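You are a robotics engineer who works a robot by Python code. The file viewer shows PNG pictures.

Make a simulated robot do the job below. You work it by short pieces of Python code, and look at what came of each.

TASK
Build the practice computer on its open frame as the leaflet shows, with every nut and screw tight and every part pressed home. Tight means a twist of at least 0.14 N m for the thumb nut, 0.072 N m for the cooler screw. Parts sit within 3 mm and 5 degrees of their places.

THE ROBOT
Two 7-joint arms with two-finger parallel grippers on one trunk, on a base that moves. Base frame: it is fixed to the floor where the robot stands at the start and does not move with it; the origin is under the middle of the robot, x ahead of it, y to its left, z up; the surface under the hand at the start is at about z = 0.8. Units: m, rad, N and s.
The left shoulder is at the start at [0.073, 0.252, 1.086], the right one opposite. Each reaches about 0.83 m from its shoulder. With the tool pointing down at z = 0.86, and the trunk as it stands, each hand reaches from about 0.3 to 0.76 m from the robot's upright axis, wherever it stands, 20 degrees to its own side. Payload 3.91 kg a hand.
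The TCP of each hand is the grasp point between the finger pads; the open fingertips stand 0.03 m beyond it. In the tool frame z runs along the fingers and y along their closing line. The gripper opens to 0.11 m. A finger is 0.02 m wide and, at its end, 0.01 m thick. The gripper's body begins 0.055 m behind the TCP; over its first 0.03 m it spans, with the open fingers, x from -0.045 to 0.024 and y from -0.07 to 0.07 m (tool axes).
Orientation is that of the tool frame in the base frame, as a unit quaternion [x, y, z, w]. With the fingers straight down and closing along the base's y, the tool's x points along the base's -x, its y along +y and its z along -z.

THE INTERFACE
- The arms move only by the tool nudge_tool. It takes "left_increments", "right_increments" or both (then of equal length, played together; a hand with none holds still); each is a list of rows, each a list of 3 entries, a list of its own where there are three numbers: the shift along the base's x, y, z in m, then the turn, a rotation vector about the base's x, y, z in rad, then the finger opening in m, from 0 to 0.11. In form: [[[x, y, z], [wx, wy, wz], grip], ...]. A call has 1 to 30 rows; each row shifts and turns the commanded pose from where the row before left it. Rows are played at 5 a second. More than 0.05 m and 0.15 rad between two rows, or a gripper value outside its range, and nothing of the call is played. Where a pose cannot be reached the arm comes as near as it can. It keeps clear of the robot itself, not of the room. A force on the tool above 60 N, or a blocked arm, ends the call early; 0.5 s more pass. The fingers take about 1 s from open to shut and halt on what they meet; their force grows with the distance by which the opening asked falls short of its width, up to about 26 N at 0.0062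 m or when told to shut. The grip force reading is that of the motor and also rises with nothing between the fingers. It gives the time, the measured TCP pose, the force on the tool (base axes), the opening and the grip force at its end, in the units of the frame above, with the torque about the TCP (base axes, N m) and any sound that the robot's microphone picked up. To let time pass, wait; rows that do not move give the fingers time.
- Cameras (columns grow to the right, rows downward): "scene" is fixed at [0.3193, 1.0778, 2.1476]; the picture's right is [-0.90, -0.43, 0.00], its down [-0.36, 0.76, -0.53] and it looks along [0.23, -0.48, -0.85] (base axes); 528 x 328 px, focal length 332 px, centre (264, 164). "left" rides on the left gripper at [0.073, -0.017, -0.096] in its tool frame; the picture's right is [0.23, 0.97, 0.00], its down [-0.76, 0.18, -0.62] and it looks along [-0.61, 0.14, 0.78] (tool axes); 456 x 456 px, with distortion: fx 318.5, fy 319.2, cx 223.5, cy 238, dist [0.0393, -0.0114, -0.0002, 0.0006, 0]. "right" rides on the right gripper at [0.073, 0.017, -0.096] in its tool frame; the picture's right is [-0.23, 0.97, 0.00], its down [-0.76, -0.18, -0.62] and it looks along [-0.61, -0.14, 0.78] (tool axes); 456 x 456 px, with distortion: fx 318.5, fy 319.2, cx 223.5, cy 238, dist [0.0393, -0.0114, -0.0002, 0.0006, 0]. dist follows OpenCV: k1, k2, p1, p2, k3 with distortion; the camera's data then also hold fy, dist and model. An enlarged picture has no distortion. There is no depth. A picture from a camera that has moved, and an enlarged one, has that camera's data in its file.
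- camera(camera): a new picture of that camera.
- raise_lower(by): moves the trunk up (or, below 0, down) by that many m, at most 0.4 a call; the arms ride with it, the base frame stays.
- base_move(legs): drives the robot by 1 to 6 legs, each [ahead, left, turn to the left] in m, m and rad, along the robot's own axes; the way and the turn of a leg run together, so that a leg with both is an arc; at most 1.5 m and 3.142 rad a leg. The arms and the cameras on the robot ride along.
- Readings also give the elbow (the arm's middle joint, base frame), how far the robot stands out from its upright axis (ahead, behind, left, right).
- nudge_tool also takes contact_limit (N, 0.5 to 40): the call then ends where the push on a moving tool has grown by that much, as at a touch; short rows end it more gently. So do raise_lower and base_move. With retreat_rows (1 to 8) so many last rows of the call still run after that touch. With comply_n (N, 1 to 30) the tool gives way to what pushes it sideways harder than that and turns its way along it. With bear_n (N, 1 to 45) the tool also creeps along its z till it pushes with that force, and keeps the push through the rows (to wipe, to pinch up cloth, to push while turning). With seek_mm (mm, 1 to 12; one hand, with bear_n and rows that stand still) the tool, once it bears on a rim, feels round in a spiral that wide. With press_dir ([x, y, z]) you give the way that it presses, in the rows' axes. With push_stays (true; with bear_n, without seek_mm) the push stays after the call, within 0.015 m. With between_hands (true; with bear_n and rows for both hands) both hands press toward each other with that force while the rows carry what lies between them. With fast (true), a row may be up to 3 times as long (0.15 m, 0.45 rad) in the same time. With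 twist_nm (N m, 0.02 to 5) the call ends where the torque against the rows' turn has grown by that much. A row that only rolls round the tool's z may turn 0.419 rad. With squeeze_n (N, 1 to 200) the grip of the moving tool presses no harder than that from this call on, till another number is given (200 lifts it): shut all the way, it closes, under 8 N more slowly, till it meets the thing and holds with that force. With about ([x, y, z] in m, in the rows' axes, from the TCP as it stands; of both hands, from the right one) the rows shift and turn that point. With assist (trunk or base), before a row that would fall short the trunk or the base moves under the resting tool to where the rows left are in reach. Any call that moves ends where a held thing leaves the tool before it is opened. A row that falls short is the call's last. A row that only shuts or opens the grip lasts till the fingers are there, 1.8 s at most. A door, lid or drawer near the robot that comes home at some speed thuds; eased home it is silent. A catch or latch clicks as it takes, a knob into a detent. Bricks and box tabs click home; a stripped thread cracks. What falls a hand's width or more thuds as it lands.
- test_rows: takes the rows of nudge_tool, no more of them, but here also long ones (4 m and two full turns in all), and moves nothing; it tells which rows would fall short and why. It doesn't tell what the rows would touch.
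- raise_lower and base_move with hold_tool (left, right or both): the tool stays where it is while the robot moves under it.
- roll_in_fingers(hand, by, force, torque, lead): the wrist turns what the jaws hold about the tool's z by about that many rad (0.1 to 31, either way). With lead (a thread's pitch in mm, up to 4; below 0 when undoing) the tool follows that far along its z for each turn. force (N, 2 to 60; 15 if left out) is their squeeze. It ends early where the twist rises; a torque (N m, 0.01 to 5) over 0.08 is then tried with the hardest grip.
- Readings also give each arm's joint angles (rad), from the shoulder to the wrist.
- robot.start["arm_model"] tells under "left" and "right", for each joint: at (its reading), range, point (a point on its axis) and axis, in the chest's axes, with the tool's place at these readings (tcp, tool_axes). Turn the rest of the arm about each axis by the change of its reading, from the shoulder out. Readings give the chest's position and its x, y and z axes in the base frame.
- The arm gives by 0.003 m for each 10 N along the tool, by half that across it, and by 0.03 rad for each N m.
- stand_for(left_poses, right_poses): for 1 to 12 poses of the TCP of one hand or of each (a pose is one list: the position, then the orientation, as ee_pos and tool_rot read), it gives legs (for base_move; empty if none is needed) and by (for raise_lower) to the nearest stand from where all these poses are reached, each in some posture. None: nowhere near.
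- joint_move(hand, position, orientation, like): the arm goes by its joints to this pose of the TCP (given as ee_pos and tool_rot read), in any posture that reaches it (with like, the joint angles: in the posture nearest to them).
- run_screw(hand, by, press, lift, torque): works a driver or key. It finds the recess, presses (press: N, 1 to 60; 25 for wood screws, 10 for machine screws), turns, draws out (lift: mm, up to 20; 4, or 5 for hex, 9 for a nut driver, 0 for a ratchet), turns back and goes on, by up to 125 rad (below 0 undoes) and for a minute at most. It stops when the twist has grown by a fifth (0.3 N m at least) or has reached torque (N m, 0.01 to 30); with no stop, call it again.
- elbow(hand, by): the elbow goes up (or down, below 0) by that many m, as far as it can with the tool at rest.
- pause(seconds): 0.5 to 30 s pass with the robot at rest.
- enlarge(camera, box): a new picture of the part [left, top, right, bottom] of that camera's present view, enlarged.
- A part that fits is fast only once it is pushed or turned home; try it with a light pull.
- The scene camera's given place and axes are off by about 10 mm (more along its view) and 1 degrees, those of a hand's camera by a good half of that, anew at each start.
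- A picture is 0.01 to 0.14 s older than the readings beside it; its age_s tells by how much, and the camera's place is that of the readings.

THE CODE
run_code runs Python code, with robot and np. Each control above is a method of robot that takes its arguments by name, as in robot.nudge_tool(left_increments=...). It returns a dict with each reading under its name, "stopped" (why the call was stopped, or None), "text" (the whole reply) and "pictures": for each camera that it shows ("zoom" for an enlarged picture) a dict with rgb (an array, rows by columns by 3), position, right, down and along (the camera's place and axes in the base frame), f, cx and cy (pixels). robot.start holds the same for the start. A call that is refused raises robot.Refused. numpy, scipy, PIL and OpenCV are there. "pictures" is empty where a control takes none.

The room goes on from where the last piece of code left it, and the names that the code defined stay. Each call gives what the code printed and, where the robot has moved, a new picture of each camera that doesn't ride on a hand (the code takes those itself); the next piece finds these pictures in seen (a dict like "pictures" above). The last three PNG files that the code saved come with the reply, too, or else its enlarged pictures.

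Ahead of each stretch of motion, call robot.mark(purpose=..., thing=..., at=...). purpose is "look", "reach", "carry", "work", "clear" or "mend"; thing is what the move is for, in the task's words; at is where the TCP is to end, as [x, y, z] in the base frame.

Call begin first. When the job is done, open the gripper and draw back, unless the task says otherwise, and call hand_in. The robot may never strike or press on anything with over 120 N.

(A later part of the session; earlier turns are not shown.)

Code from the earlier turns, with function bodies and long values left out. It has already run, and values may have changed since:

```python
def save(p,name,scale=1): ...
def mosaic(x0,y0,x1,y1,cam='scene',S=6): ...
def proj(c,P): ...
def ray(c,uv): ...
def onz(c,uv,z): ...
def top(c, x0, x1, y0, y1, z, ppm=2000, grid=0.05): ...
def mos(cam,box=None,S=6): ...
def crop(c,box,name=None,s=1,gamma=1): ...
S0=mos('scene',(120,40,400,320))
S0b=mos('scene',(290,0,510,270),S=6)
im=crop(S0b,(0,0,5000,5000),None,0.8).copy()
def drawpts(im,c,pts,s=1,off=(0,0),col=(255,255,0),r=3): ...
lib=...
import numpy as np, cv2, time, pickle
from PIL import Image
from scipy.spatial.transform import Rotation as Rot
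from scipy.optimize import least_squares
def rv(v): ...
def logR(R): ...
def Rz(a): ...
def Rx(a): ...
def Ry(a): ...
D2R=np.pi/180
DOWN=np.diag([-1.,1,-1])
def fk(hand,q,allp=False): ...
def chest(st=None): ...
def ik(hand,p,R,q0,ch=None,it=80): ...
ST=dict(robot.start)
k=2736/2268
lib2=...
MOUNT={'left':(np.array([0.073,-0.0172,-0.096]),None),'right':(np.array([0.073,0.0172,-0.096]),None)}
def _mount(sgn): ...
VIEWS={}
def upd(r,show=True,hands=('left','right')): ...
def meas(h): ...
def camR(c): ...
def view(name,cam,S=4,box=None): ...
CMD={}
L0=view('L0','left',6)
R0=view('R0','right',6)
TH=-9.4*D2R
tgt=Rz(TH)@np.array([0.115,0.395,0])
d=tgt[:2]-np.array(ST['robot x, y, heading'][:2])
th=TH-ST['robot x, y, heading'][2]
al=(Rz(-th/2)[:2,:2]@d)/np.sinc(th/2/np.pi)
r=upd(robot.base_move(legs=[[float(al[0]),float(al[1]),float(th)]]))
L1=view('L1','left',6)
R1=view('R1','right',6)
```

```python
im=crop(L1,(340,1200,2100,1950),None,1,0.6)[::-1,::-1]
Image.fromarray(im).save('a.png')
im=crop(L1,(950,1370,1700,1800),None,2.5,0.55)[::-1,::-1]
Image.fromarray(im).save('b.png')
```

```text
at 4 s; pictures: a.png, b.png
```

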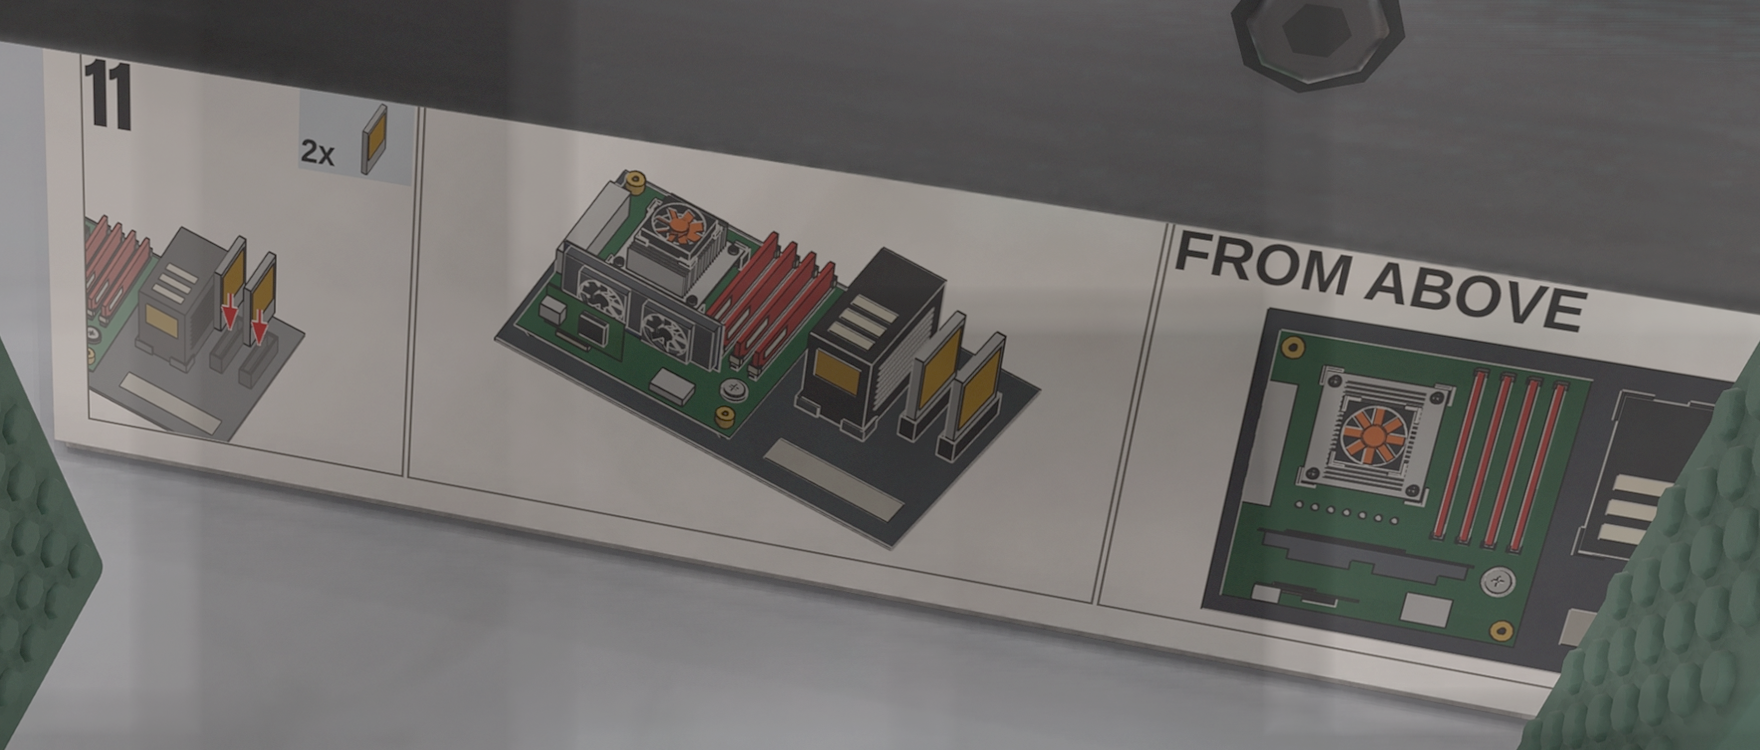

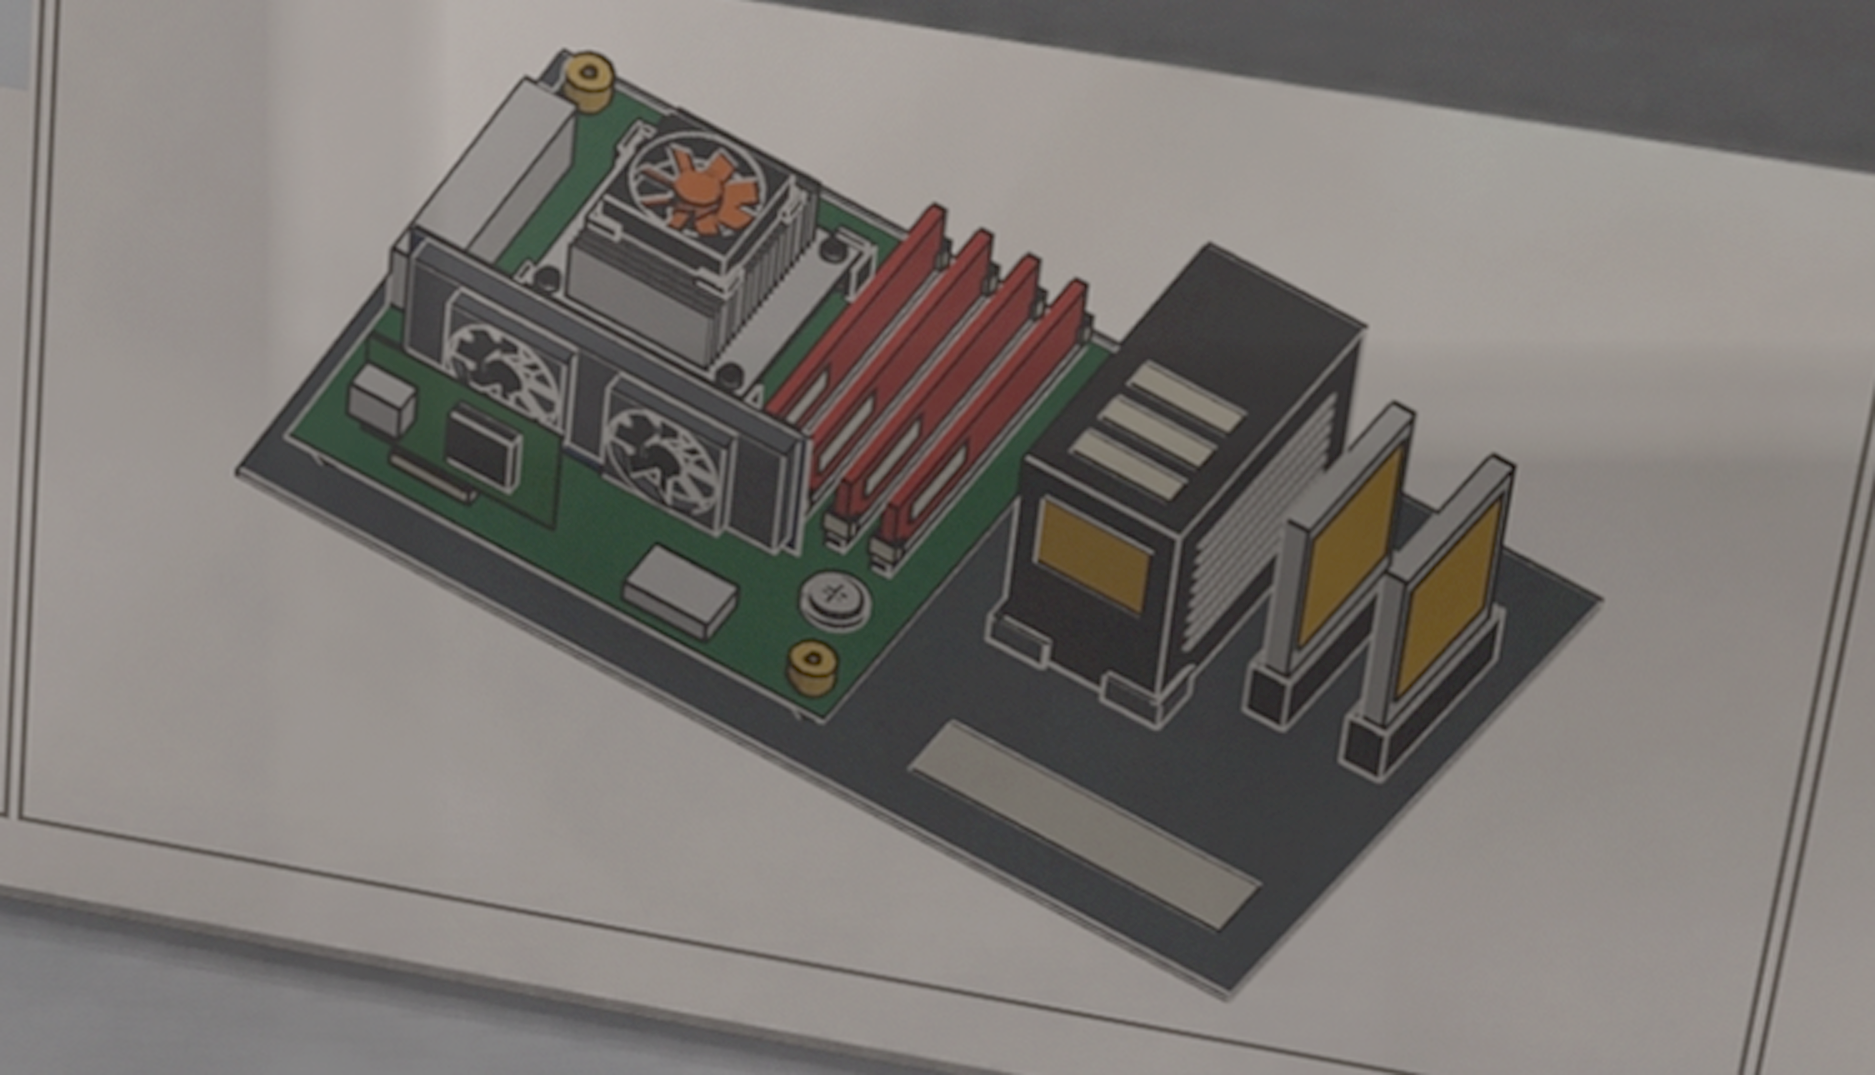

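```python
CAL={'left':np.zeros(6),'right':np.zeros(6)}   # dpos (tool axes), drot (tool axes)
def mount(h,cal=None):
    cal=CAL[h] if cal is None else cal
    return MOUNT[h][0]+cal[:3], rv(cal[3:])@MOUNT[h][1]
def toolcam(c,cal=None):
    p,R=mount(c['cam'],cal)
    return dict(position=p,right=R[:,0],down=R[:,1],along=R[:,2],f=c['f'],cx=c['cx'],cy=c['cy'],rgb=c['rgb'])
def plane(c,o,e1,e2,r1,r2,ppm,gamma=1,interp=cv2.INTER_CUBIC):
    a=np.arange(r1[0],r1[1],1/ppm);b=np.arange(r2[0],r2[1],1/ppm)
    P=np.asarray(o)+a[None,:,None]*np.asarray(e1)+b[:,None,None]*np.asarray(e2)
    uv=proj(c,P).astype(np.float32)
    im=cv2.remap(np.asarray(c['rgb']),uv[...,0],uv[...,1],interp)
    if gamma!=1: im=(255*(im/255.)**gamma).astype(np.uint8)
    return im
def padims(c,cal=None,ppm=10000):
    out=[]
    for s in(-1,1):
        im=plane(toolcam(c,cal),[0,s*c['width']/2,0],[1,0,0],[0,0,1],(-0.022,0.022),(-0.035,0.04),ppm)
        g=im[...,1].astype(float); m=np.median(g[250:500,180:260]); im=np.clip(im*(120/m),0,255).astype(np.uint8)
        im[::5,int(0.022*ppm)]=(255,0,0); im[int(0.035*ppm),::5]=(255,0,0); im[int(0.065*ppm),::5]=(255,0,0)
        out.append(im)
    return np.hstack(out)
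Image.fromarray(np.hstack([padims(L1),padims(R1)])).save('a.png')
```

```text
at 4 s; pictures: a.png
```

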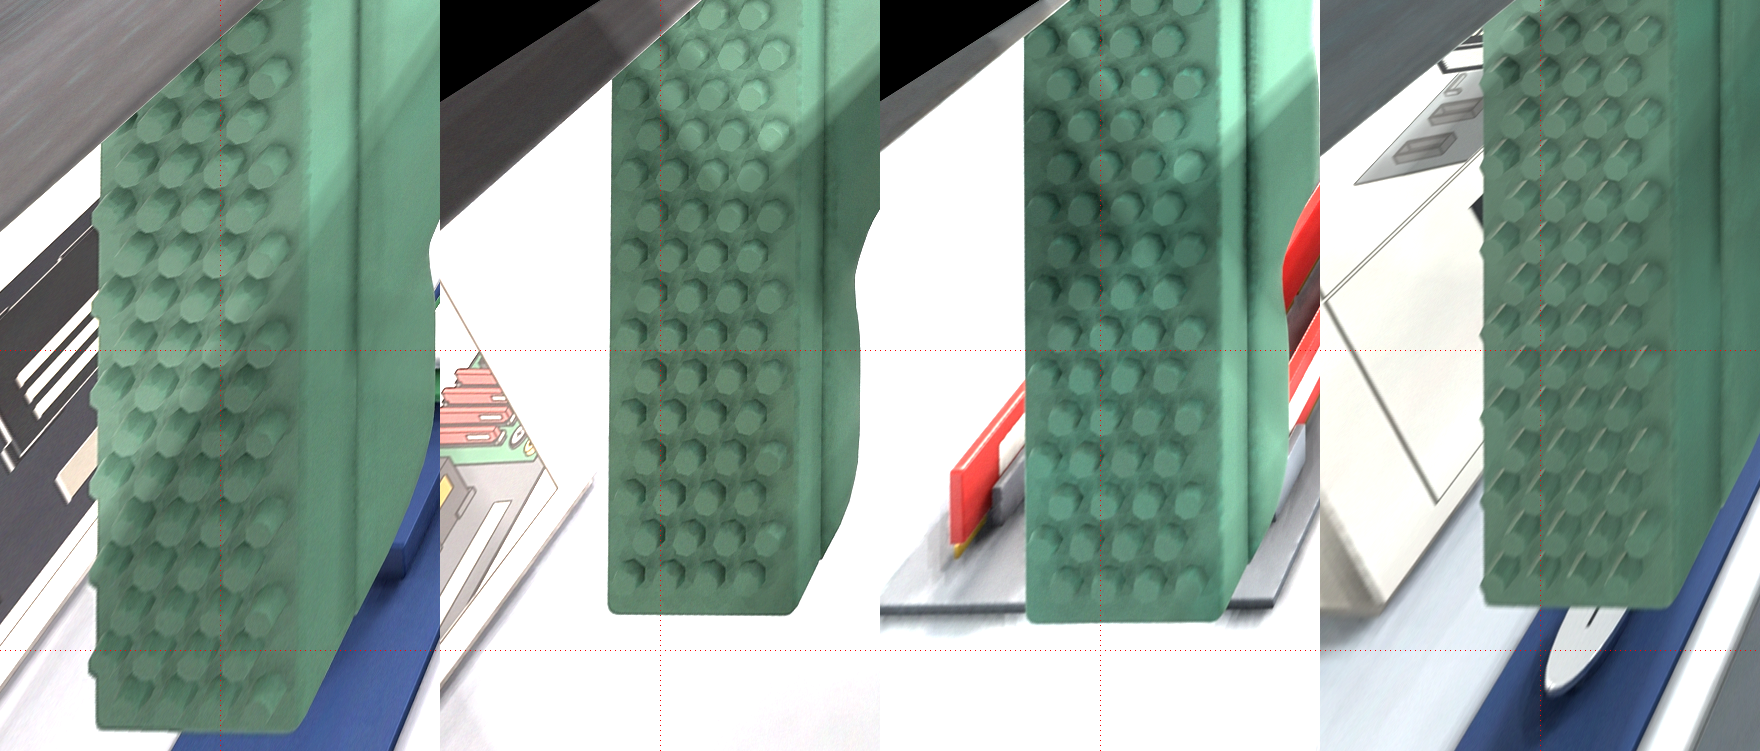

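```python
def pad2px(c,s,col,row,cal=None):
    return proj(toolcam(c,cal),[col/1e4-0.022,s*c['width']/2,row/1e4-0.035])
PADOBS={'left':[],'right':[]}  # (view, side, kind, px)
def addpad(c,s,off,far,near,tip,cal=None):
    for k,pts in(('far',far),('near',near),('tip',tip)):
        for a,b in pts: PADOBS[c['cam']].append((c['name'],s,k,pad2px(c,s,a-off,b,cal)))
addpad(L1,-1,0,[(101,150),(96,720)],[(305,200),(298,720)],[(110,730),(290,732)])
addpad(L1,1,440,[(612,100),(608,600)],[(800,150),(797,600)],[(620,614),(785,615)])
addpad(R1,-1,880,[(1024,50),(1026,610)],[(1219,150),(1221,610)],[(1036,623),(1210,622)])
addpad(R1,1,1320,[(1483,150),(1484,600)],[(1671,150),(1673,600)],[(1495,606),(1660,608)])
def padres(h,cal,dl,hw,tip):
    out=[]
    for n,s,k,px in PADOBS[h]:
        c=VIEWS[n];o,d=ray(toolcam(c,cal),px)
        P=o+d*(s*(c['width']/2+dl)-o[1])/d[1]
        out.append({'far':P[0]+hw,'near':P[0]-hw,'tip':P[2]-tip}[k])
    return np.array(out)
def f(x):
    return np.r_[padres('left',x[:6],x[12],x[13],0.03)/1e-4,padres('right',x[6:12],x[12],x[13],0.03)/1e-4,x[:3]/0.005,x[6:9]/0.005,x[3:6]/0.01,x[9:12]/0.01,(x[12]-0.0005)/0.001,(x[13]-0.01)/0.0003]
s=least_squares(f,np.r_[np.zeros(12),0.0005,0.01],x_scale=1e-3);print(s.x*1000);print(s.fun.round(1))
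print(np.sqrt(np.diag(np.linalg.inv(s.jac.T@s.jac)))*1000)
CAL['left']=s.x[:6];CAL['right']=s.x[6:12]
Image.fromarray(np.hstack([padims(L1),padims(R1)])).save('a.png')
```

```text
[-2.1672 -2.4309 -2.7422  0.6872  8.5777 -0.3429 -1.56    0.2503  1.6866 -0.3557 -3.5078  5.1196  0.8233  9.7813]
[ 0.   0.8  0.2 -1.7 -0.2  0.  -0.6 -0.7  0.7  1.3  0.3 -0.1  0.  -0.2 -0.   0.2 -0.6  0.5  0.5  0.3 -0.8 -0.1  0.1 -0.1 -0.4 -0.5 -0.5 -0.3  0.1  0.3  0.1
  0.9 -0.  -0.  -0.4  0.5  0.3 -0.7]
[0.9382 0.3182 1.6833 0.8076 1.3959 1.0914 0.9431 0.3044 1.6228 0.883  1.3924 1.1537 0.7265 0.1291]
at 4 s; pictures: a.png
```

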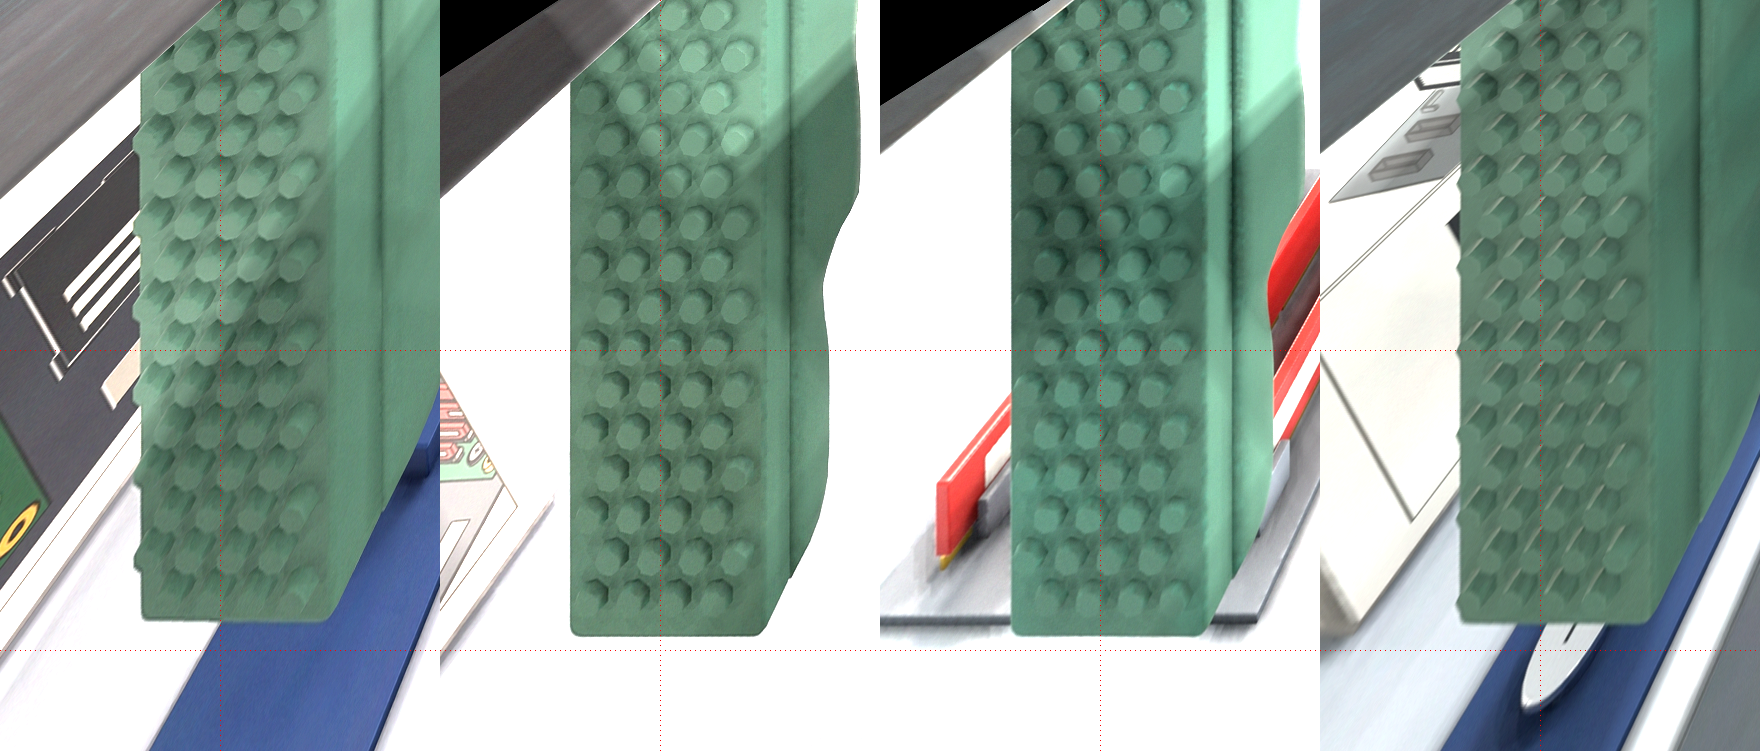

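```python
lib3=r'''
def T2B(u,v,z): return Rz(TH)@np.array([u,v,z],float)
def B2T(p): return Rz(-TH)@np.asarray(p,float)
def ori(yaw=0,pitch=0,roll=0):
    "deg. pitch>0: fingers lean away from the robot (tool's -x side); roll>0: fingers lean to the left"
    return Rz(TH+yaw*D2R)@Ry(-pitch*D2R)@Rx(roll*D2R)@DOWN
GRIP={'left':0.11,'right':0.11}
def avgpose(c):
    p=(c['tool'][0]+c['meas'][0])/2
    R=Rot.from_matrix([c['tool'][1],c['meas'][1]]).mean().as_matrix()
    return p,R
def sync(h): CMD[h]=meas(h)
def plan(start,wps,vmax=0.04,acc=0.014,blend=0.04,n=None,L=0.3):
    "start (p,R,g); wps list of (p,R,g). returns poses at row ends"
    W=[start]+list(wps)
    seg=[max(np.linalg.norm(b[0]-a[0]),L*np.linalg.norm(logR(b[1]@a[1].T)),0.3*abs(b[2]-a[2]),1e-6) for a,b in zip(W,W[1:])]
    S=np.r_[0,np.cumsum(seg)]
    def lin(s):
        i=int(np.clip(np.searchsorted(S,s)-1,0,len(seg)-1));t=(s-S[i])/seg[i];a,b=W[i],W[i+1]
        return a[0]+t*(b[0]-a[0]),rv(t*logR(b[1]@a[1].T))@a[1],a[2]+t*(b[2]-a[2])
    def mix(a,b,t): return a[0]+t*(b[0]-a[0]),rv(t*logR(b[1]@a[1].T))@a[1],a[2]+t*(b[2]-a[2])
    def at(s):
        for i in range(1,len(W)-1):
            bl=min(blend,seg[i-1]*0.5,seg[i]*0.5)
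            if abs(s-S[i])<bl:
                t=(s-S[i]+bl)/(2*bl)
                return mix(mix(lin(S[i]-bl),W[i],t),mix(W[i],lin(S[i]+bl),t),t)
        return lin(s)
    N=n or 1
    while True:
        k=np.arange(N);v=np.minimum(vmax,acc*(np.minimum(k,N-1-k)+0.7))
        if n or v.sum()>=S[-1]:break
        N+=1
    ss=np.cumsum(v)/v.sum()*S[-1]
    out=[at(s) for s in ss];out[-1]=W[-1]
    return out
def torows(start,poses):
    rows=[];a=start
    for b in poses:
        rows.append([[float(x) for x in b[0]-a[0]],[float(x) for x in logR(b[1]@a[1].T)],float(np.clip(b[2],0,0.11))]);a=b
    return rows
def fill(h,wps):
    st=(CMD[h][0],CMD[h][1],GRIP[h]);out=[];a=st
    for w in wps:
        w=list(w)+[None]*(3-len(w))
        a=(a[0] if w[0] is None else np.asarray(w[0],float),a[1] if w[1] is None else w[1],a[2] if w[2] is None else w[2]);out.append(a)
    return st,out
def mkrows(left=None,right=None,vmax=0.04,acc=0.014,blend=0.04,hold=0):
    J={h:fill(h,w) for h,w in(('left',left),('right',right)) if w is not None}
    N=max(len(plan(s,w,vmax,acc,blend)) for s,w in J.values())
    out={}
    for h,(s,w) in J.items():
        ps=plan(s,w,vmax,acc,blend,n=N);ps+= [ps[-1]]*hold
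        out[h]=(torows(s,ps),ps)
    return out
def test(left=None,right=None,**kw):
    o=mkrows(left,right,**kw)
    n=len(next(iter(o.values()))[0])
    r=robot.test_rows(**{h+'_increments':o[h][0][:30] for h in o});print(n,'rows:',r['text'][:700]);return r
def go(left=None,right=None,vmax=0.04,acc=0.014,blend=0.04,hold=0,show=True,**kw):
    o=mkrows(left,right,vmax,acc,blend,hold)
    n=len(next(iter(o.values()))[0]);nch=int(np.ceil(n/30));cs=int(np.ceil(n/nch))
    for i in range(0,n,cs):
        r=robot.nudge_tool(**{h+'_increments':o[h][0][i:i+cs] for h in o},**kw)
        upd(r,show and (i+cs>=n or r['stopped'] is not None),hands=list(o));globals()['LAST']=r
        for h in o:
            e=o[h][1][min(i+cs,n)-1];CMD[h]=(e[0].copy(),e[1].copy());GRIP[h]=e[2]
            m=meas(h);dp=m[0]-e[0];dr=logR(m[1]@e[1].T)
            if show and (i+cs>=n or r['stopped']): print('   err',h,'uvz mm',(B2T(dp)*1000).round(1),'mrad',(B2T(dr)*1000).round(0),'at uvz',B2T(m[0]))
            if r['stopped'] or 'bear_n' in kw or 'comply_n' in kw: sync(h)
        if r['stopped']: break
    return r
def grip(h,g,n=1,**kw):
    r=robot.nudge_tool(**{h+'_increments':[[[0,0,0],[0,0,0],float(g)]]*n},**kw);GRIP[h]=g;globals()['LAST']=r
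    return upd(r,hands=[h])
def mark(p,t,at): robot.mark(purpose=p,thing=t,at=[round(float(x),4) for x in at])
'''
exec(lib3)
CMD['left']=((L1['tool'][0]+L1['meas'][0]+L1['fk'][0])/3,Rz(-0.165)@DOWN)
CMD['right']=((R1['tool'][0]+R1['meas'][0]+R1['fk'][0])/3,Rz(-0.166)@DOWN)
print(B2T(CMD['left'][0]),B2T(CMD['right'][0]))
def wcam(c,pose=None):
    "camera in the base frame, with the calibrated mount"
    if c.get('cam')=='scene': return c.get('ba',c)
    p,R=pose or c.get('pose') or avgpose(c);mp,mR=mount(c['cam']);Rc=R@mR
    return dict(position=p+R@mp,right=Rc[:,0],down=Rc[:,1],along=Rc[:,2],f=c['f'],cx=c['cx'],cy=c['cy'],rgb=c['rgb'])
def tri(obs):
    A=np.zeros((3,3));b=np.zeros(3);rs=[]
    for c,uv in obs:
        o,d=ray(wcam(c),uv);M=np.eye(3)-np.outer(d,d);A+=M;b+=M@o;rs.append((M,o))
    P=np.linalg.solve(A,b);return P,[round(1000*np.linalg.norm(M@(P-o)),2) for M,o in rs]
k=2736/2268
for n,ob in(('BLcorner',[(L0,np.array((1462,1388))*k),(L1,(684,634)),(R1,(2588,632))]),('stud',[(L0,np.array((1451,1363))*k),(L1,(486,462)),(R1,(2538,560))]),('hex',[(L0,np.array((1116,1001))*k),(R1,(1822,346))]),('hex2',[(L0,np.array((761,1118))*k),(R1,(1515,782))]),('nut',[(R0,np.array((1791,1173))*k),(R1,(1066,1194))])):
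    P,e=tri(ob);print(n,B2T(P),e)
for uv in((1006,302),(2310,636),(1130,290),(1500,386),(1714,244),(2174,372)): print(uv,B2T(onz(wcam(L1),uv,0.808)))
test(left=[(T2B(0.45,0.68,1.0),ori(),0.095)])
```

```text
[0.6015 0.6545 1.0562] [0.5404 0.2997 1.1357]
BLcorner [0.6484 0.5467 0.8104] [np.float64(0.81), np.float64(0.51), np.float64(0.37)]
stud [0.6217 0.5226 0.8337] [np.float64(0.8), np.float64(0.36), np.float64(0.45)]
hex [0.5548 0.3923 0.8204] [np.float64(0.57), np.float64(0.57)]
hex2 [0.6236 0.3209 0.8191] [np.float64(0.53), np.float64(0.53)]
nut [0.701  0.1916 0.8167] [np.float64(0.22), np.float64(0.22)]
(1006, 302) [0.5869 0.5942 0.808 ]
(2310, 636) [0.5859 0.8216 0.808 ]
(1130, 290) [0.5808 0.613  0.808 ]
(1500, 386) [0.5806 0.6734 0.808 ]
(1714, 244) [0.5541 0.7004 0.808 ]
(2174, 372) [0.554  0.7786 0.808 ]
7 rows: every row is in reach
at 4 s; pictures: scene
```

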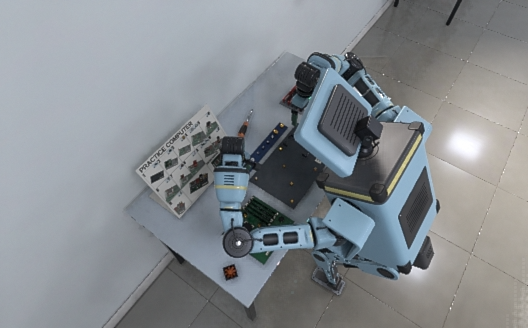

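```python
mark('reach','main board',T2B(0.42,0.685,1.02))
go(left=[(T2B(0.42,0.685,1.02),ori(),0.11)])
L2=view('L2','left',6)
print(B2T(L2['tool'][0]),B2T(L2['meas'][0]),B2T(L2['fk'][0]))
def ttop(c,u0,u1,v0,v1,z,ppm=4000,grid=0.02,gamma=0.7,name=None,cam=None):
    "top view in table axes: up=+u, left=+v"
    im=plane(cam or wcam(c),T2B(u1,v1,z),T2B(0,-1,0),T2B(-1,0,0),(0,v1-v0),(0,u1-u0),ppm,gamma).copy()
    if grid:
        for x in np.arange(np.ceil(u0/grid-1e-6)*grid,u1,grid):
            r=int(round((u1-x)*ppm)); im[r:r+1,::6]=(255,255,0); cv2.putText(im,'%g'%round(x*1000,1),(2,r-3),0,0.45,(255,255,0),1)
        for y in np.arange(np.ceil(v0/grid-1e-6)*grid,v1,grid):
            r=int(round((v1-y)*ppm)); im[::6,r:r+1]=(255,255,0); cv2.putText(im,'%g'%round(y*1000,1),(r+2,12),0,0.45,(255,255,0),1)
    if name: Image.fromarray(im).save(name)
    return im
ttop(L2,0.35,0.61,0.58,0.84,0.808,5000,name='a.png');
```

```text
t 6.1 stopped: None
   left joints allow a turn about the tool's z of : [4.189, -1.745]
   left [0.525, 0.6073, 1.0208] F [1.1, 0.6, 0.5] M [-0.01, 0.0, -0.01] w 0.1097 gf 0.1
   err left uvz mm [-1.2 -0.1  0.8] mrad [ 0.  0. -0.] at uvz [0.4188 0.6849 1.0208]
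[0.4187 0.6861 1.0188] [0.4188 0.6849 1.0208] [0.4196 0.6863 1.0222]
at 6 s; pictures: scene, a.png
```

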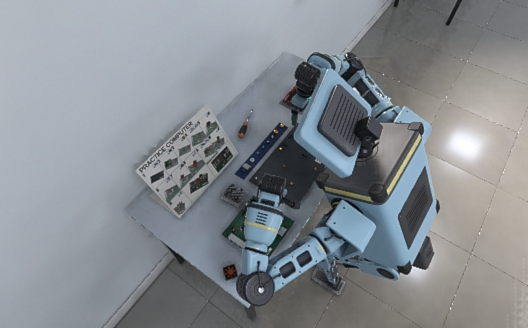

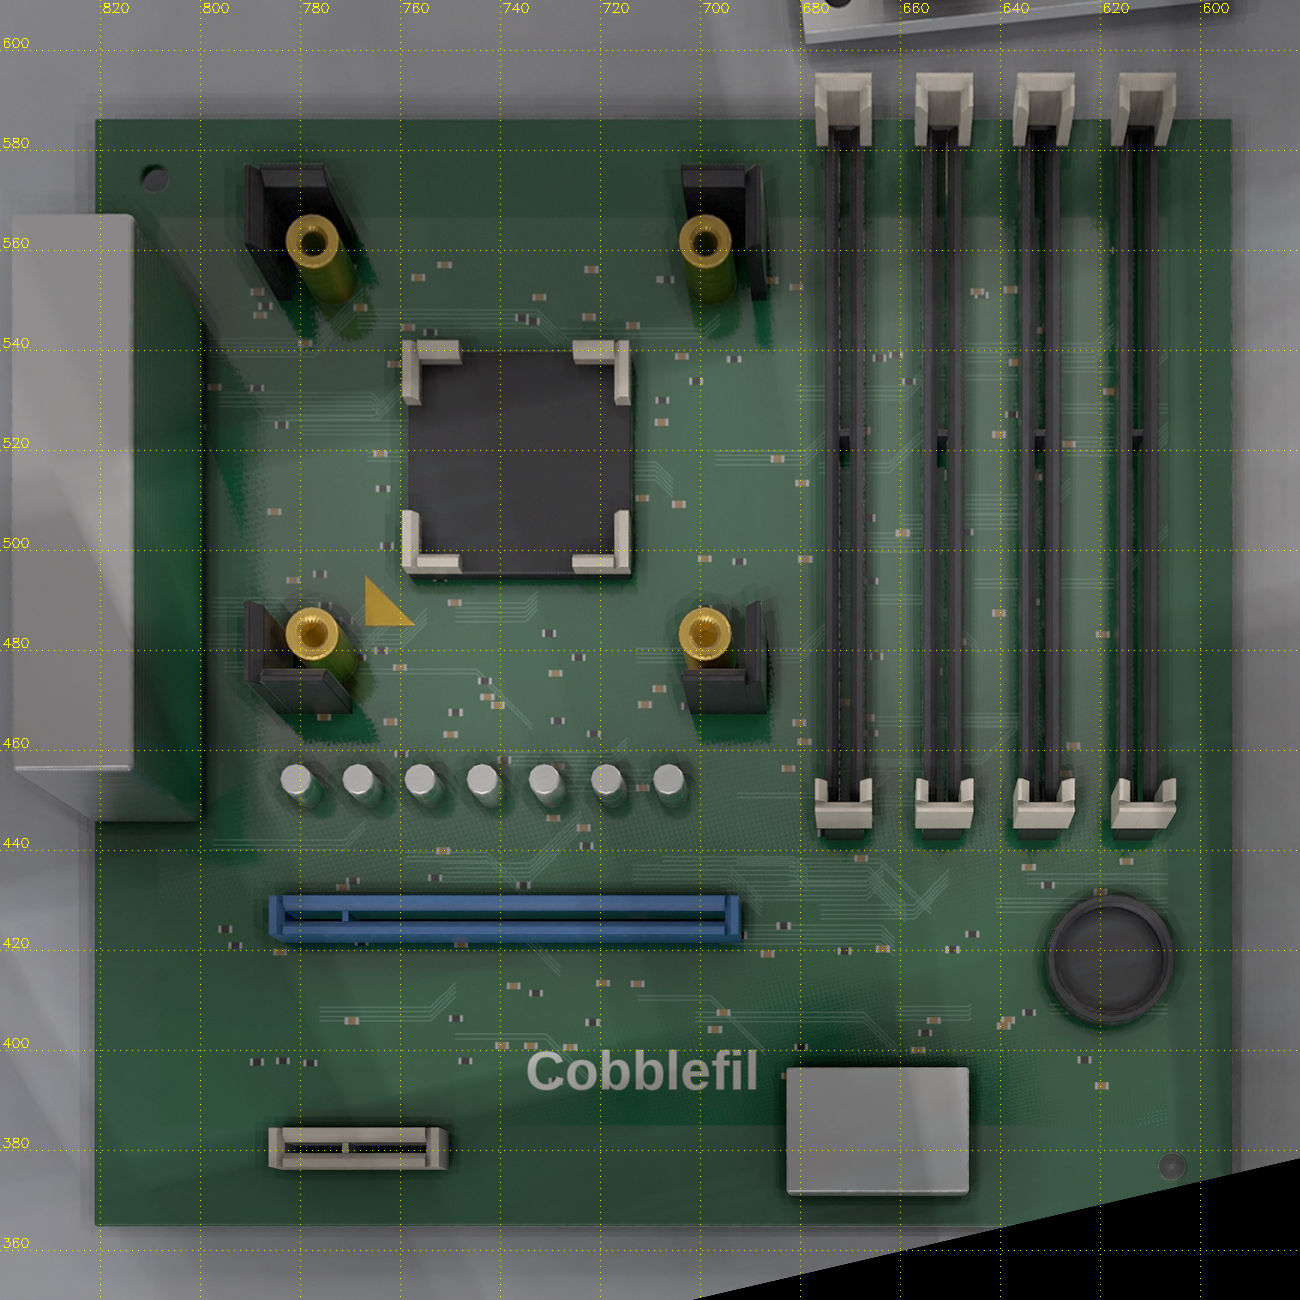

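```python
lib4=r'''
from scipy.sparse import lil_matrix
EU,EV=T2B(1,0,0),T2B(0,1,0)
def patch(cam,P,half,ppm,e1=None,e2=None):
    e1=EU if e1 is None else e1;e2=EV if e2 is None else e2
    a=np.arange(-half,half+1)/ppm
    Q=P+a[None,:,None]*e1+a[:,None,None]*e2
    if ((Q-cam['position'])@cam['along']).min()<0.02: return None
    uv=proj(cam,Q).astype(np.float32);H,W=cam['rgb'].shape[:2]
    if uv.min()<25 or uv[...,0].max()>W-25 or uv[...,1].max()>H-25: return None
    return cv2.remap(cam['rgb'],uv[...,0],uv[...,1],cv2.INTER_LINEAR).astype(np.float32)
def ncc(T,I):
    T=cv2.GaussianBlur(T,(0,0),0.8);I=cv2.GaussianBlur(I,(0,0),0.8)
    m=cv2.matchTemplate(I,T,cv2.TM_CCOEFF_NORMED);_,v,_,(x,y)=cv2.minMaxLoc(m)
    if x==0 or y==0 or x==m.shape[1]-1 or y==m.shape[0]-1: return None,0
    sub=lambda a,b,c:0.5*(a-c)/(a-2*b+c-1e-12)
    return np.array([x+sub(*m[y,x-1:x+2])-(m.shape[1]-1)/2,y+sub(*m[y-1:y+2,x])-(m.shape[0]-1)/2]),v
def match(ca,cb,P,size=0.003,search=0.003,ppm=8000,Pb=None,Rb=None):
    h=int(size*ppm);T=patch(ca,P,h,ppm);Pb=P if Pb is None else Pb
    e1,e2=(EU,EV) if Rb is None else (Rb@EU,Rb@EV)
    I=patch(cb,Pb,h+int(search*ppm),ppm,e1,e2)
    if T is None or I is None: return None,0
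    d,v=ncc(T,I)
    if d is None: return None,0
    return proj(cb,Pb+(d[0]*e1+d[1]*e2)/ppm),v
LM={}
def addlm(name,ref,P,others,size=0.003,search=0.003,thr=0.85,grp=None,minv=2):
    ca=wcam(VIEWS[ref]);obs={ref:proj(ca,P)}
    for o in others:
        px,v=match(ca,wcam(VIEWS[o]),P,size,search)
        if v>thr: obs[o]=px
    if len(obs)>=minv or grp: LM[name]=dict(P=np.array(P),obs=obs,ref=ref,size=size,grp=grp)
    return obs
def extend(vn,sel,search=0.003,thr=0.85):
    cb=wcam(VIEWS[vn]);n=0
    for k,l in LM.items():
        if not sel(k) or l['ref']==vn or not l['size']: continue
        px,v=match(wcam(VIEWS[l['ref']]),cb,l['P'],l['size'],search)
        if v>thr: l['obs'][vn]=px;n+=1
        else: l['obs'].pop(vn,None)
    return n
def corners(ref,u0,u1,v0,v1,z,excl=(),n=200,q=0.05,md=0.005):
    ppm=5000;im=ttop(VIEWS[ref],u0,u1,v0,v1,z,ppm,0,1);g=cv2.cvtColor(im,cv2.COLOR_RGB2GRAY)
    m=np.full(g.shape,255,np.uint8);m[cv2.dilate((g<2).astype(np.uint8),np.ones((41,41)))>0]=0
    for a,b,c,d in excl: m[max(0,int((u1-b)*ppm)):max(0,int((u1-a)*ppm)),max(0,int((v1-d)*ppm)):max(0,int((v1-c)*ppm))]=0
    cs=cv2.goodFeaturesToTrack(g,n,q,md*ppm,mask=m,blockSize=9)
    return [T2B(u1-y/ppm,v1-x/ppm,z) for x,y in cs[:,0]]
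def bundle(names,verbose=True,fitcal=True):
    "views' tool poses, mounts, landmarks (a group shares one height)"
    L=[k for k,l in LM.items() if sum(n in names for n in l['obs'])>=(1 if l['grp'] else 2)]
    G=sorted({LM[k]['grp'] for k in L if LM[k]['grp']})
    pri={n:avgpose(VIEWS[n]) for n in names}
    x0=[CAL['left'],CAL['right'],PADP]
    for n in names:
        p,R=VIEWS[n].get('pose') or pri[n];x0.append(np.r_[p-pri[n][0],logR(R@pri[n][1].T)])
    x0.append([np.mean([LM[k]['P'][2] for k in L if LM[k]['grp']==g]) for g in G])
    x0+= [LM[k]['P'] for k in L];x0=np.concatenate(x0)
    iv=15;ig=iv+6*len(names);il=ig+len(G)
    gi=np.array([G.index(LM[k]['grp']) if LM[k]['grp'] else -1 for k in L])
    OB={n:(np.array([i for i,k in enumerate(L) if n in LM[k]['obs']],int),np.array([LM[k]['obs'][n] for k in L if n in LM[k]['obs']]).reshape(-1,2)) for n in names}
    def rob(e): 
        d=np.linalg.norm(e,axis=1,keepdims=True)+1e-9;return e/d*np.sqrt(4*np.log1p(d*d/4))
    def res(x,raw=False):
        P=x[il:].reshape(-1,3);out=[];rr={}
        for j,n in enumerate(names):
            c=VIEWS[n];d=x[iv+6*j:iv+6*j+6];p=pri[n][0]+d[:3];R=rv(d[3:])@pri[n][1]
            mp,mR=mount(c['cam'],x[:6] if c['cam']=='left' else x[6:12]);Rc=R@mR
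            q=(P[OB[n][0]]-p-R@mp)@Rc
            e=(q[:,:2]/q[:,2:]*c['f']+[c['cx'],c['cy']]-OB[n][1])*1911/c['f'];rr[n]=e
            out+=[rob(e/0.6).ravel(),d[:3]/0.0007,d[3:]/0.0013]
        if raw: return rr
        out.append(np.where(gi>=0,(P[:,2]-x[ig:il+1][np.maximum(gi,0)])/0.00005,0))
        out+=[padres('left',x[:6],x[12],x[13],x[14])/1.5e-4,padres('right',x[6:12],x[12],x[13],x[14])/1.5e-4,x[:3]/0.005,x[6:9]/0.005,x[3:6]/0.01,x[9:12]/0.01,[(x[12]-0.0007)/0.0005,(x[13]-0.01)/0.0003,(x[14]-0.03)/0.0003]]
        return np.concatenate(out)
    x=x0.copy();r=res(x);m=len(r)
    own=np.full(m,-1);o=0
    for n in names:
        k=len(OB[n][0]);own[o:o+2*k]=np.repeat(OB[n][0],2);o+=2*k+6
    own[o:o+len(L)]=np.arange(len(L));rows=np.where(own>=0)[0]
    lam=1e-6
    for it in range(25):
        J=np.zeros((m,len(x)));h=1e-7
        for i in range(il):
            y=x.copy();y[i]+=h;J[:,i]=(res(y)-r)/h
        for a in range(3):
            y=x.copy();y[il+a::3]+=h;J[rows,il+3*own[rows]+a]=((res(y)-r)/h)[rows]
        A=J.T@J;g=J.T@r
        for _ in range(8):
            dx=-np.linalg.solve(A+lam*np.diag(np.diag(A))+1e-3*np.eye(len(x)),g);r2=res(x+dx)
            if r2@r2<r@r: break
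            lam*=10
        else: break
        gain=r@r-r2@r2;x=x+dx;r=r2;lam=max(lam/10,1e-12)
        if gain<0.01:break
    sd=np.sqrt(np.diag(np.linalg.inv(A+1e-3*np.eye(len(x)))))
    CAL['left']=x[:6].copy();CAL['right']=x[6:12].copy();PADP[:]=x[12:15]
    rr=res(x,True)
    for j,n in enumerate(names):
        d=x[iv+6*j:iv+6*j+6];VIEWS[n]['pose']=(pri[n][0]+d[:3],rv(d[3:])@pri[n][1])
        e=np.linalg.norm(rr[n],axis=1)
        for i,ee in zip(OB[n][0],e):
            if ee>6 and LM[L[i]]['ref']!=n and LM[L[i]]['size']: LM[L[i]]['obs'].pop(n)
        if verbose: print(n,len(e),'med px',np.median(e).round(2) if len(e) else None,'out',(e>3).sum(),(d*1000).round(1))
    for i,k in enumerate(L): LM[k]['P']=x[il+3*i:il+3*i+3].copy()
    print('cal',(x[:15]*1000).round(2),'\nsd ',(sd[:15]*1000).round(2),dict(zip(G,x[ig:il].round(4))))
'''
exec(lib4)
PADP=np.array([0.0008,0.0098,0.03])
ZB=0.808
EXB=[(0.443,0.572,0.796,0.84),(0.466,0.494,0.766,0.795),(0.466,0.492,0.683,0.708),(0.547,0.58,0.764,0.795),(0.547,0.58,0.683,0.708),(0.492,0.545,0.711,0.762),(0.439,0.6,0.602,0.68),(0.446,0.46,0.70,0.787),(0.42,0.434,0.688,0.79),(0.402,0.434,0.602,0.634),(0.368,0.40,0.643,0.686),(0.373,0.388,0.747,0.79)]
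cs=corners('L2',0.368,0.584,0.598,0.818,ZB,EXB,n=150,q=0.03)
for i,P in enumerate(cs): addlm('b%d'%i,'L2',P,['L1','L0'],0.0022,0.003,grp='board')
print(len(cs),sum(len(l['obs'])>1 for l in LM.values()))
im=ttop(L0,0.39,0.73,0.10,0.57,0.812,3000,gamma=0.6);Image.fromarray(im).save('a.png')
```

```text
98 15
at 6 s; pictures: a.png
```

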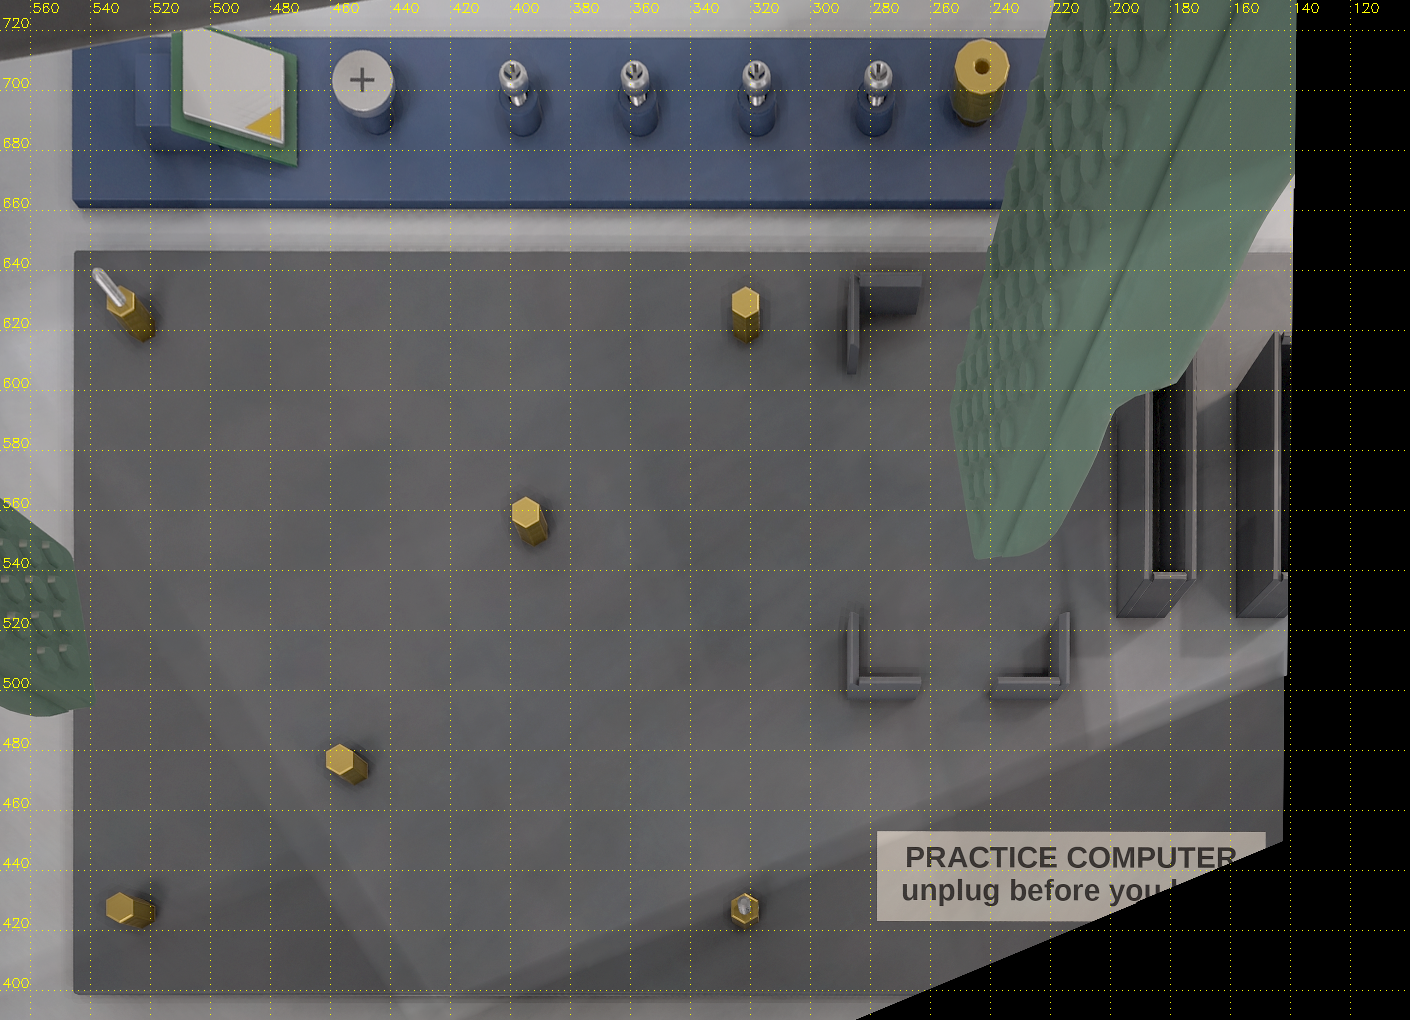

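```python
def relift(c,u,v,z0,z1):
    cam=wcam(c);return onz(cam,proj(cam,T2B(u/1e3,v/1e3,z0)),z1)
for k in [k for k in LM if k[0]=='b']:
    l=LM[k];addlm(k,'L2',onz(wcam(L2),l['obs']['L2'],0.8105),['L1','L0'],0.0022,0.003,grp='board')
cs=corners('L0',0.424,0.454,0.145,0.282,0.811,n=30,md=0.008)
for i,P in enumerate(cs): addlm('p%d'%i,'L0',P,['R0','R1'],0.004,0.004,grp='plate')
for i,(u,v) in enumerate([(629.5,321.7),(559.3,395),(477,457),(427.3,530.3)]):
    print(addlm('h%d'%i,'L0',relift(L0,u,v,0.812,0.8205),['R0','R1','L1','L2'],0.0048,0.004,0.75,grp='hex').keys())
print(addlm('cell','L0',relift(L0,703.5,449.3,0.812,0.825),['R1','L1','L2'],0.006,0.006,0.8).keys())
print(addlm('pBL','L0',relift(L0,646.3,545.5,0.812,0.811),['R1','L1','L2'],0.004,0.004,0.8,grp='plate').keys())
print(addlm('pFL','L0',relift(L0,398.5,545.5,0.812,0.811),['R1','L1','L2'],0.004,0.004,0.8,grp='plate').keys())
print(addlm('sBL','L0',relift(L0,663.3,546,0.812,0.811),['R1','L1','L2'],0.004,0.004,0.8).keys())
print(addlm('pBR','R1',onz(wcam(R1),(745,1052),0.811),['R0'],0.004,0.004,0.8,grp='plate').keys())
print(addlm('sBR','R1',onz(wcam(R1),(967,1084),0.811),['R0'],0.004,0.004,0.8).keys())
print(addlm('nut1','R1',onz(wcam(R1),(1066,1194),0.822),['R0'],0.008,0.005,0.8).keys())
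print(addlm('nut2','R1',onz(wcam(R1),(1265,1162),0.822),['L0'],0.008,0.005,0.8).keys())
for i,(u,v) in enumerate([(561.8,777.6),(561.8,699)]):
    print(addlm('post%d'%i,'L2',relift(L2,u,v,0.808,0.824),['L1'],0.005,0.006,0.7).keys())
print([(k,list(l['obs'])) for k,l in LM.items() if k[0]=='p' and len(l['obs'])>1])
bundle(['L0','L1','L2','R0','R1'])
for k,l in LM.items():
    if k[0]!='b' and not(k[0]=='p' and k[1].isdigit()): print(k,(B2T(l['P'])*1000).round(1))
im=plane(toolcam(L2),[0.0098,0,0],[0,1,0],[0,0,1],(0.05,0.085),(-0.04,0.035),8000,0.6).copy()
for y in np.arange(0.055,0.085,0.005): im[::5,int((y-0.05)*8000)]=(255,0,0)
for z in np.arange(-0.03,0.031,0.01): im[int((z+0.04)*8000),::5]=(255,0,0)
Image.fromarray(im).save('a.png')
```

```text
dict_keys(['L0', 'R1'])
dict_keys(['L0', 'R1'])
dict_keys(['L0'])
dict_keys(['L0', 'L2'])
dict_keys(['L0'])
dict_keys(['L0', 'R1', 'L2'])
dict_keys(['L0', 'L2'])
dict_keys(['L0'])
dict_keys(['R1', 'R0'])
dict_keys(['R1'])
dict_keys(['R1', 'R0'])
dict_keys(['R1', 'L0'])
dict_keys(['L2', 'L1'])
dict_keys(['L2', 'L1'])
[('p0', ['L0', 'R0']), ('p1', ['L0', 'R0']), ('p2', ['L0', 'R0']), ('p6', ['L0', 'R0']), ('p7', ['L0', 'R0']), ('p10', ['L0', 'R0']), ('p11', ['L0', 'R0']), ('p12', ['L0', 'R0']), ('p13', ['L0', 'R0']), ('p16', ['L0', 'R0']), ('p17', ['L0', 'R0']), ('p19', ['L0', 'R0']), ('pBL', ['L0', 'R1', 'L2']), ('pFL', ['L0', 'L2']), ('pBR', ['R1', 'R0']), ('post0', ['L2', 'L1']), ('post1', ['L2', 'L1'])]
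L0 45 med px 0.08 out 0 [ 0.  -0.5 -0.  -0.8 -0.2  0.2]
L1 16 med px 0.07 out 0 [-0.3  0.2 -0.1  0.1  0.3 -0.1]
L2 103 med px 0.0 out 1 [ 0.6  0.   0.5  0.3 -0.6 -0.1]
R0 14 med px 0.13 out 0 [-0.2 -0.1 -0.2 -0.3 -0.5  1. ]
R1 6 med px 0.41 out 0 [-0.2  0.4 -0.1 -0.7  0.4 -0.6]
cal [-1.83 -2.36 -2.92  1.21  6.94  0.2  -1.39  0.39  1.46  0.22 -3.81  5.39  0.94  9.8  30.01] 
sd  [0.56 0.24 1.03 0.86 1.27 1.05 0.57 0.24 0.99 0.93 1.53 1.13 0.42 0.08 0.3 ] {'board': np.float64(0.8118), 'hex': np.float64(0.8226), 'plate': np.float64(0.8098)}
h0 [622.3 320.5 822.6]
h1 [554.1 391.7 822.6]
h2 [474.1 451.8 822.6]
h3 [425.9 522.8 822.6]
pBL [648.9 546.6 809.8]
pFL [399.2 546.2 809.8]
pBR [648.1 125.8 809.8]
nut1 [700.3 191.6 817.5]
nut2 [703.  242.9 817.9]
post0 [553.2 772.6 823. ]
post1 [553.2 697.5 822.9]
at 6 s; pictures: a.png
```

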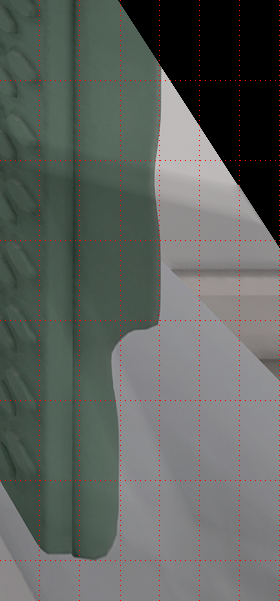

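```python
gc=(relift(L2,476,785,0.808,0.8118)+relift(L2,476,687,0.808,0.8118))/2;print(B2T(gc))
mark('reach','main board',[gc[0],gc[1],0.848])
go(left=[([gc[0],gc[1],0.90],ori(),0.101)])
L3=view('L3','left',6)
print(extend('L3',lambda k:True))
bundle(['L0','L1','L2','L3','R0','R1'])
print(B2T(L3['pose'][0]),B2T(CMD['left'][0]),B2T(logR(L3['pose'][1]@ori().T)))
save(L3,'a.png',0.5)
Image.fromarray(padims(L3)).save('b.png')
ttop(L3,0.44,0.58,0.66,0.82,0.8268,7000,0.01,name='c.png');
```

```text
[0.4744 0.7351 0.8118]
t 7.8 stopped: None
   left joints allow a turn about the tool's z of : [3.84, -1.92]
   left [0.5859, 0.6483, 0.9013] F [0.0, 0.0, -0.2] M [-0.02, -0.01, 0.01] w 0.1006 gf 0.0
   err left uvz mm [-2.3  0.1  1.3] mrad [ 4.  2. -2.] at uvz [0.4721 0.7353 0.9013]
65
L0 45 med px 0.06 out 0 [ 0.  -0.5  0.2 -0.7 -0.5  0.4]
L1 16 med px 0.07 out 0 [-0.3  0.3 -0.1  0.3  0.2 -0.1]
L2 102 med px 0.06 out 0 [ 0.5  0.2  0.7  0.  -1.1 -0.2]
L3 65 med px 0.06 out 3 [ 0.2 -0.5 -0.6 -0.   1.2 -0. ]
R0 14 med px 0.12 out 0 [-0.1 -0.1 -0.2 -0.2 -0.5  1. ]
R1 6 med px 0.36 out 0 [-0.3  0.5 -0.1 -0.5  0.5 -0.6]
cal [-1.89 -2.39 -2.98  1.11  7.6   0.04 -1.37  0.34  1.43 -0.01 -3.75  5.14  0.95  9.8  30.01] 
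sd  [0.55 0.22 1.03 0.77 1.09 0.97 0.57 0.24 0.99 0.92 1.51 1.11 0.42 0.08 0.3 ] {'board': np.float64(0.812), 'hex': np.float64(0.8228), 'plate': np.float64(0.81)}
[0.4733 0.7354 0.9001] [0.4744 0.7351 0.9   ] [ 0.003   0.0032 -0.0009]
at 8 s; pictures: scene, a.png, b.png, c.png
```

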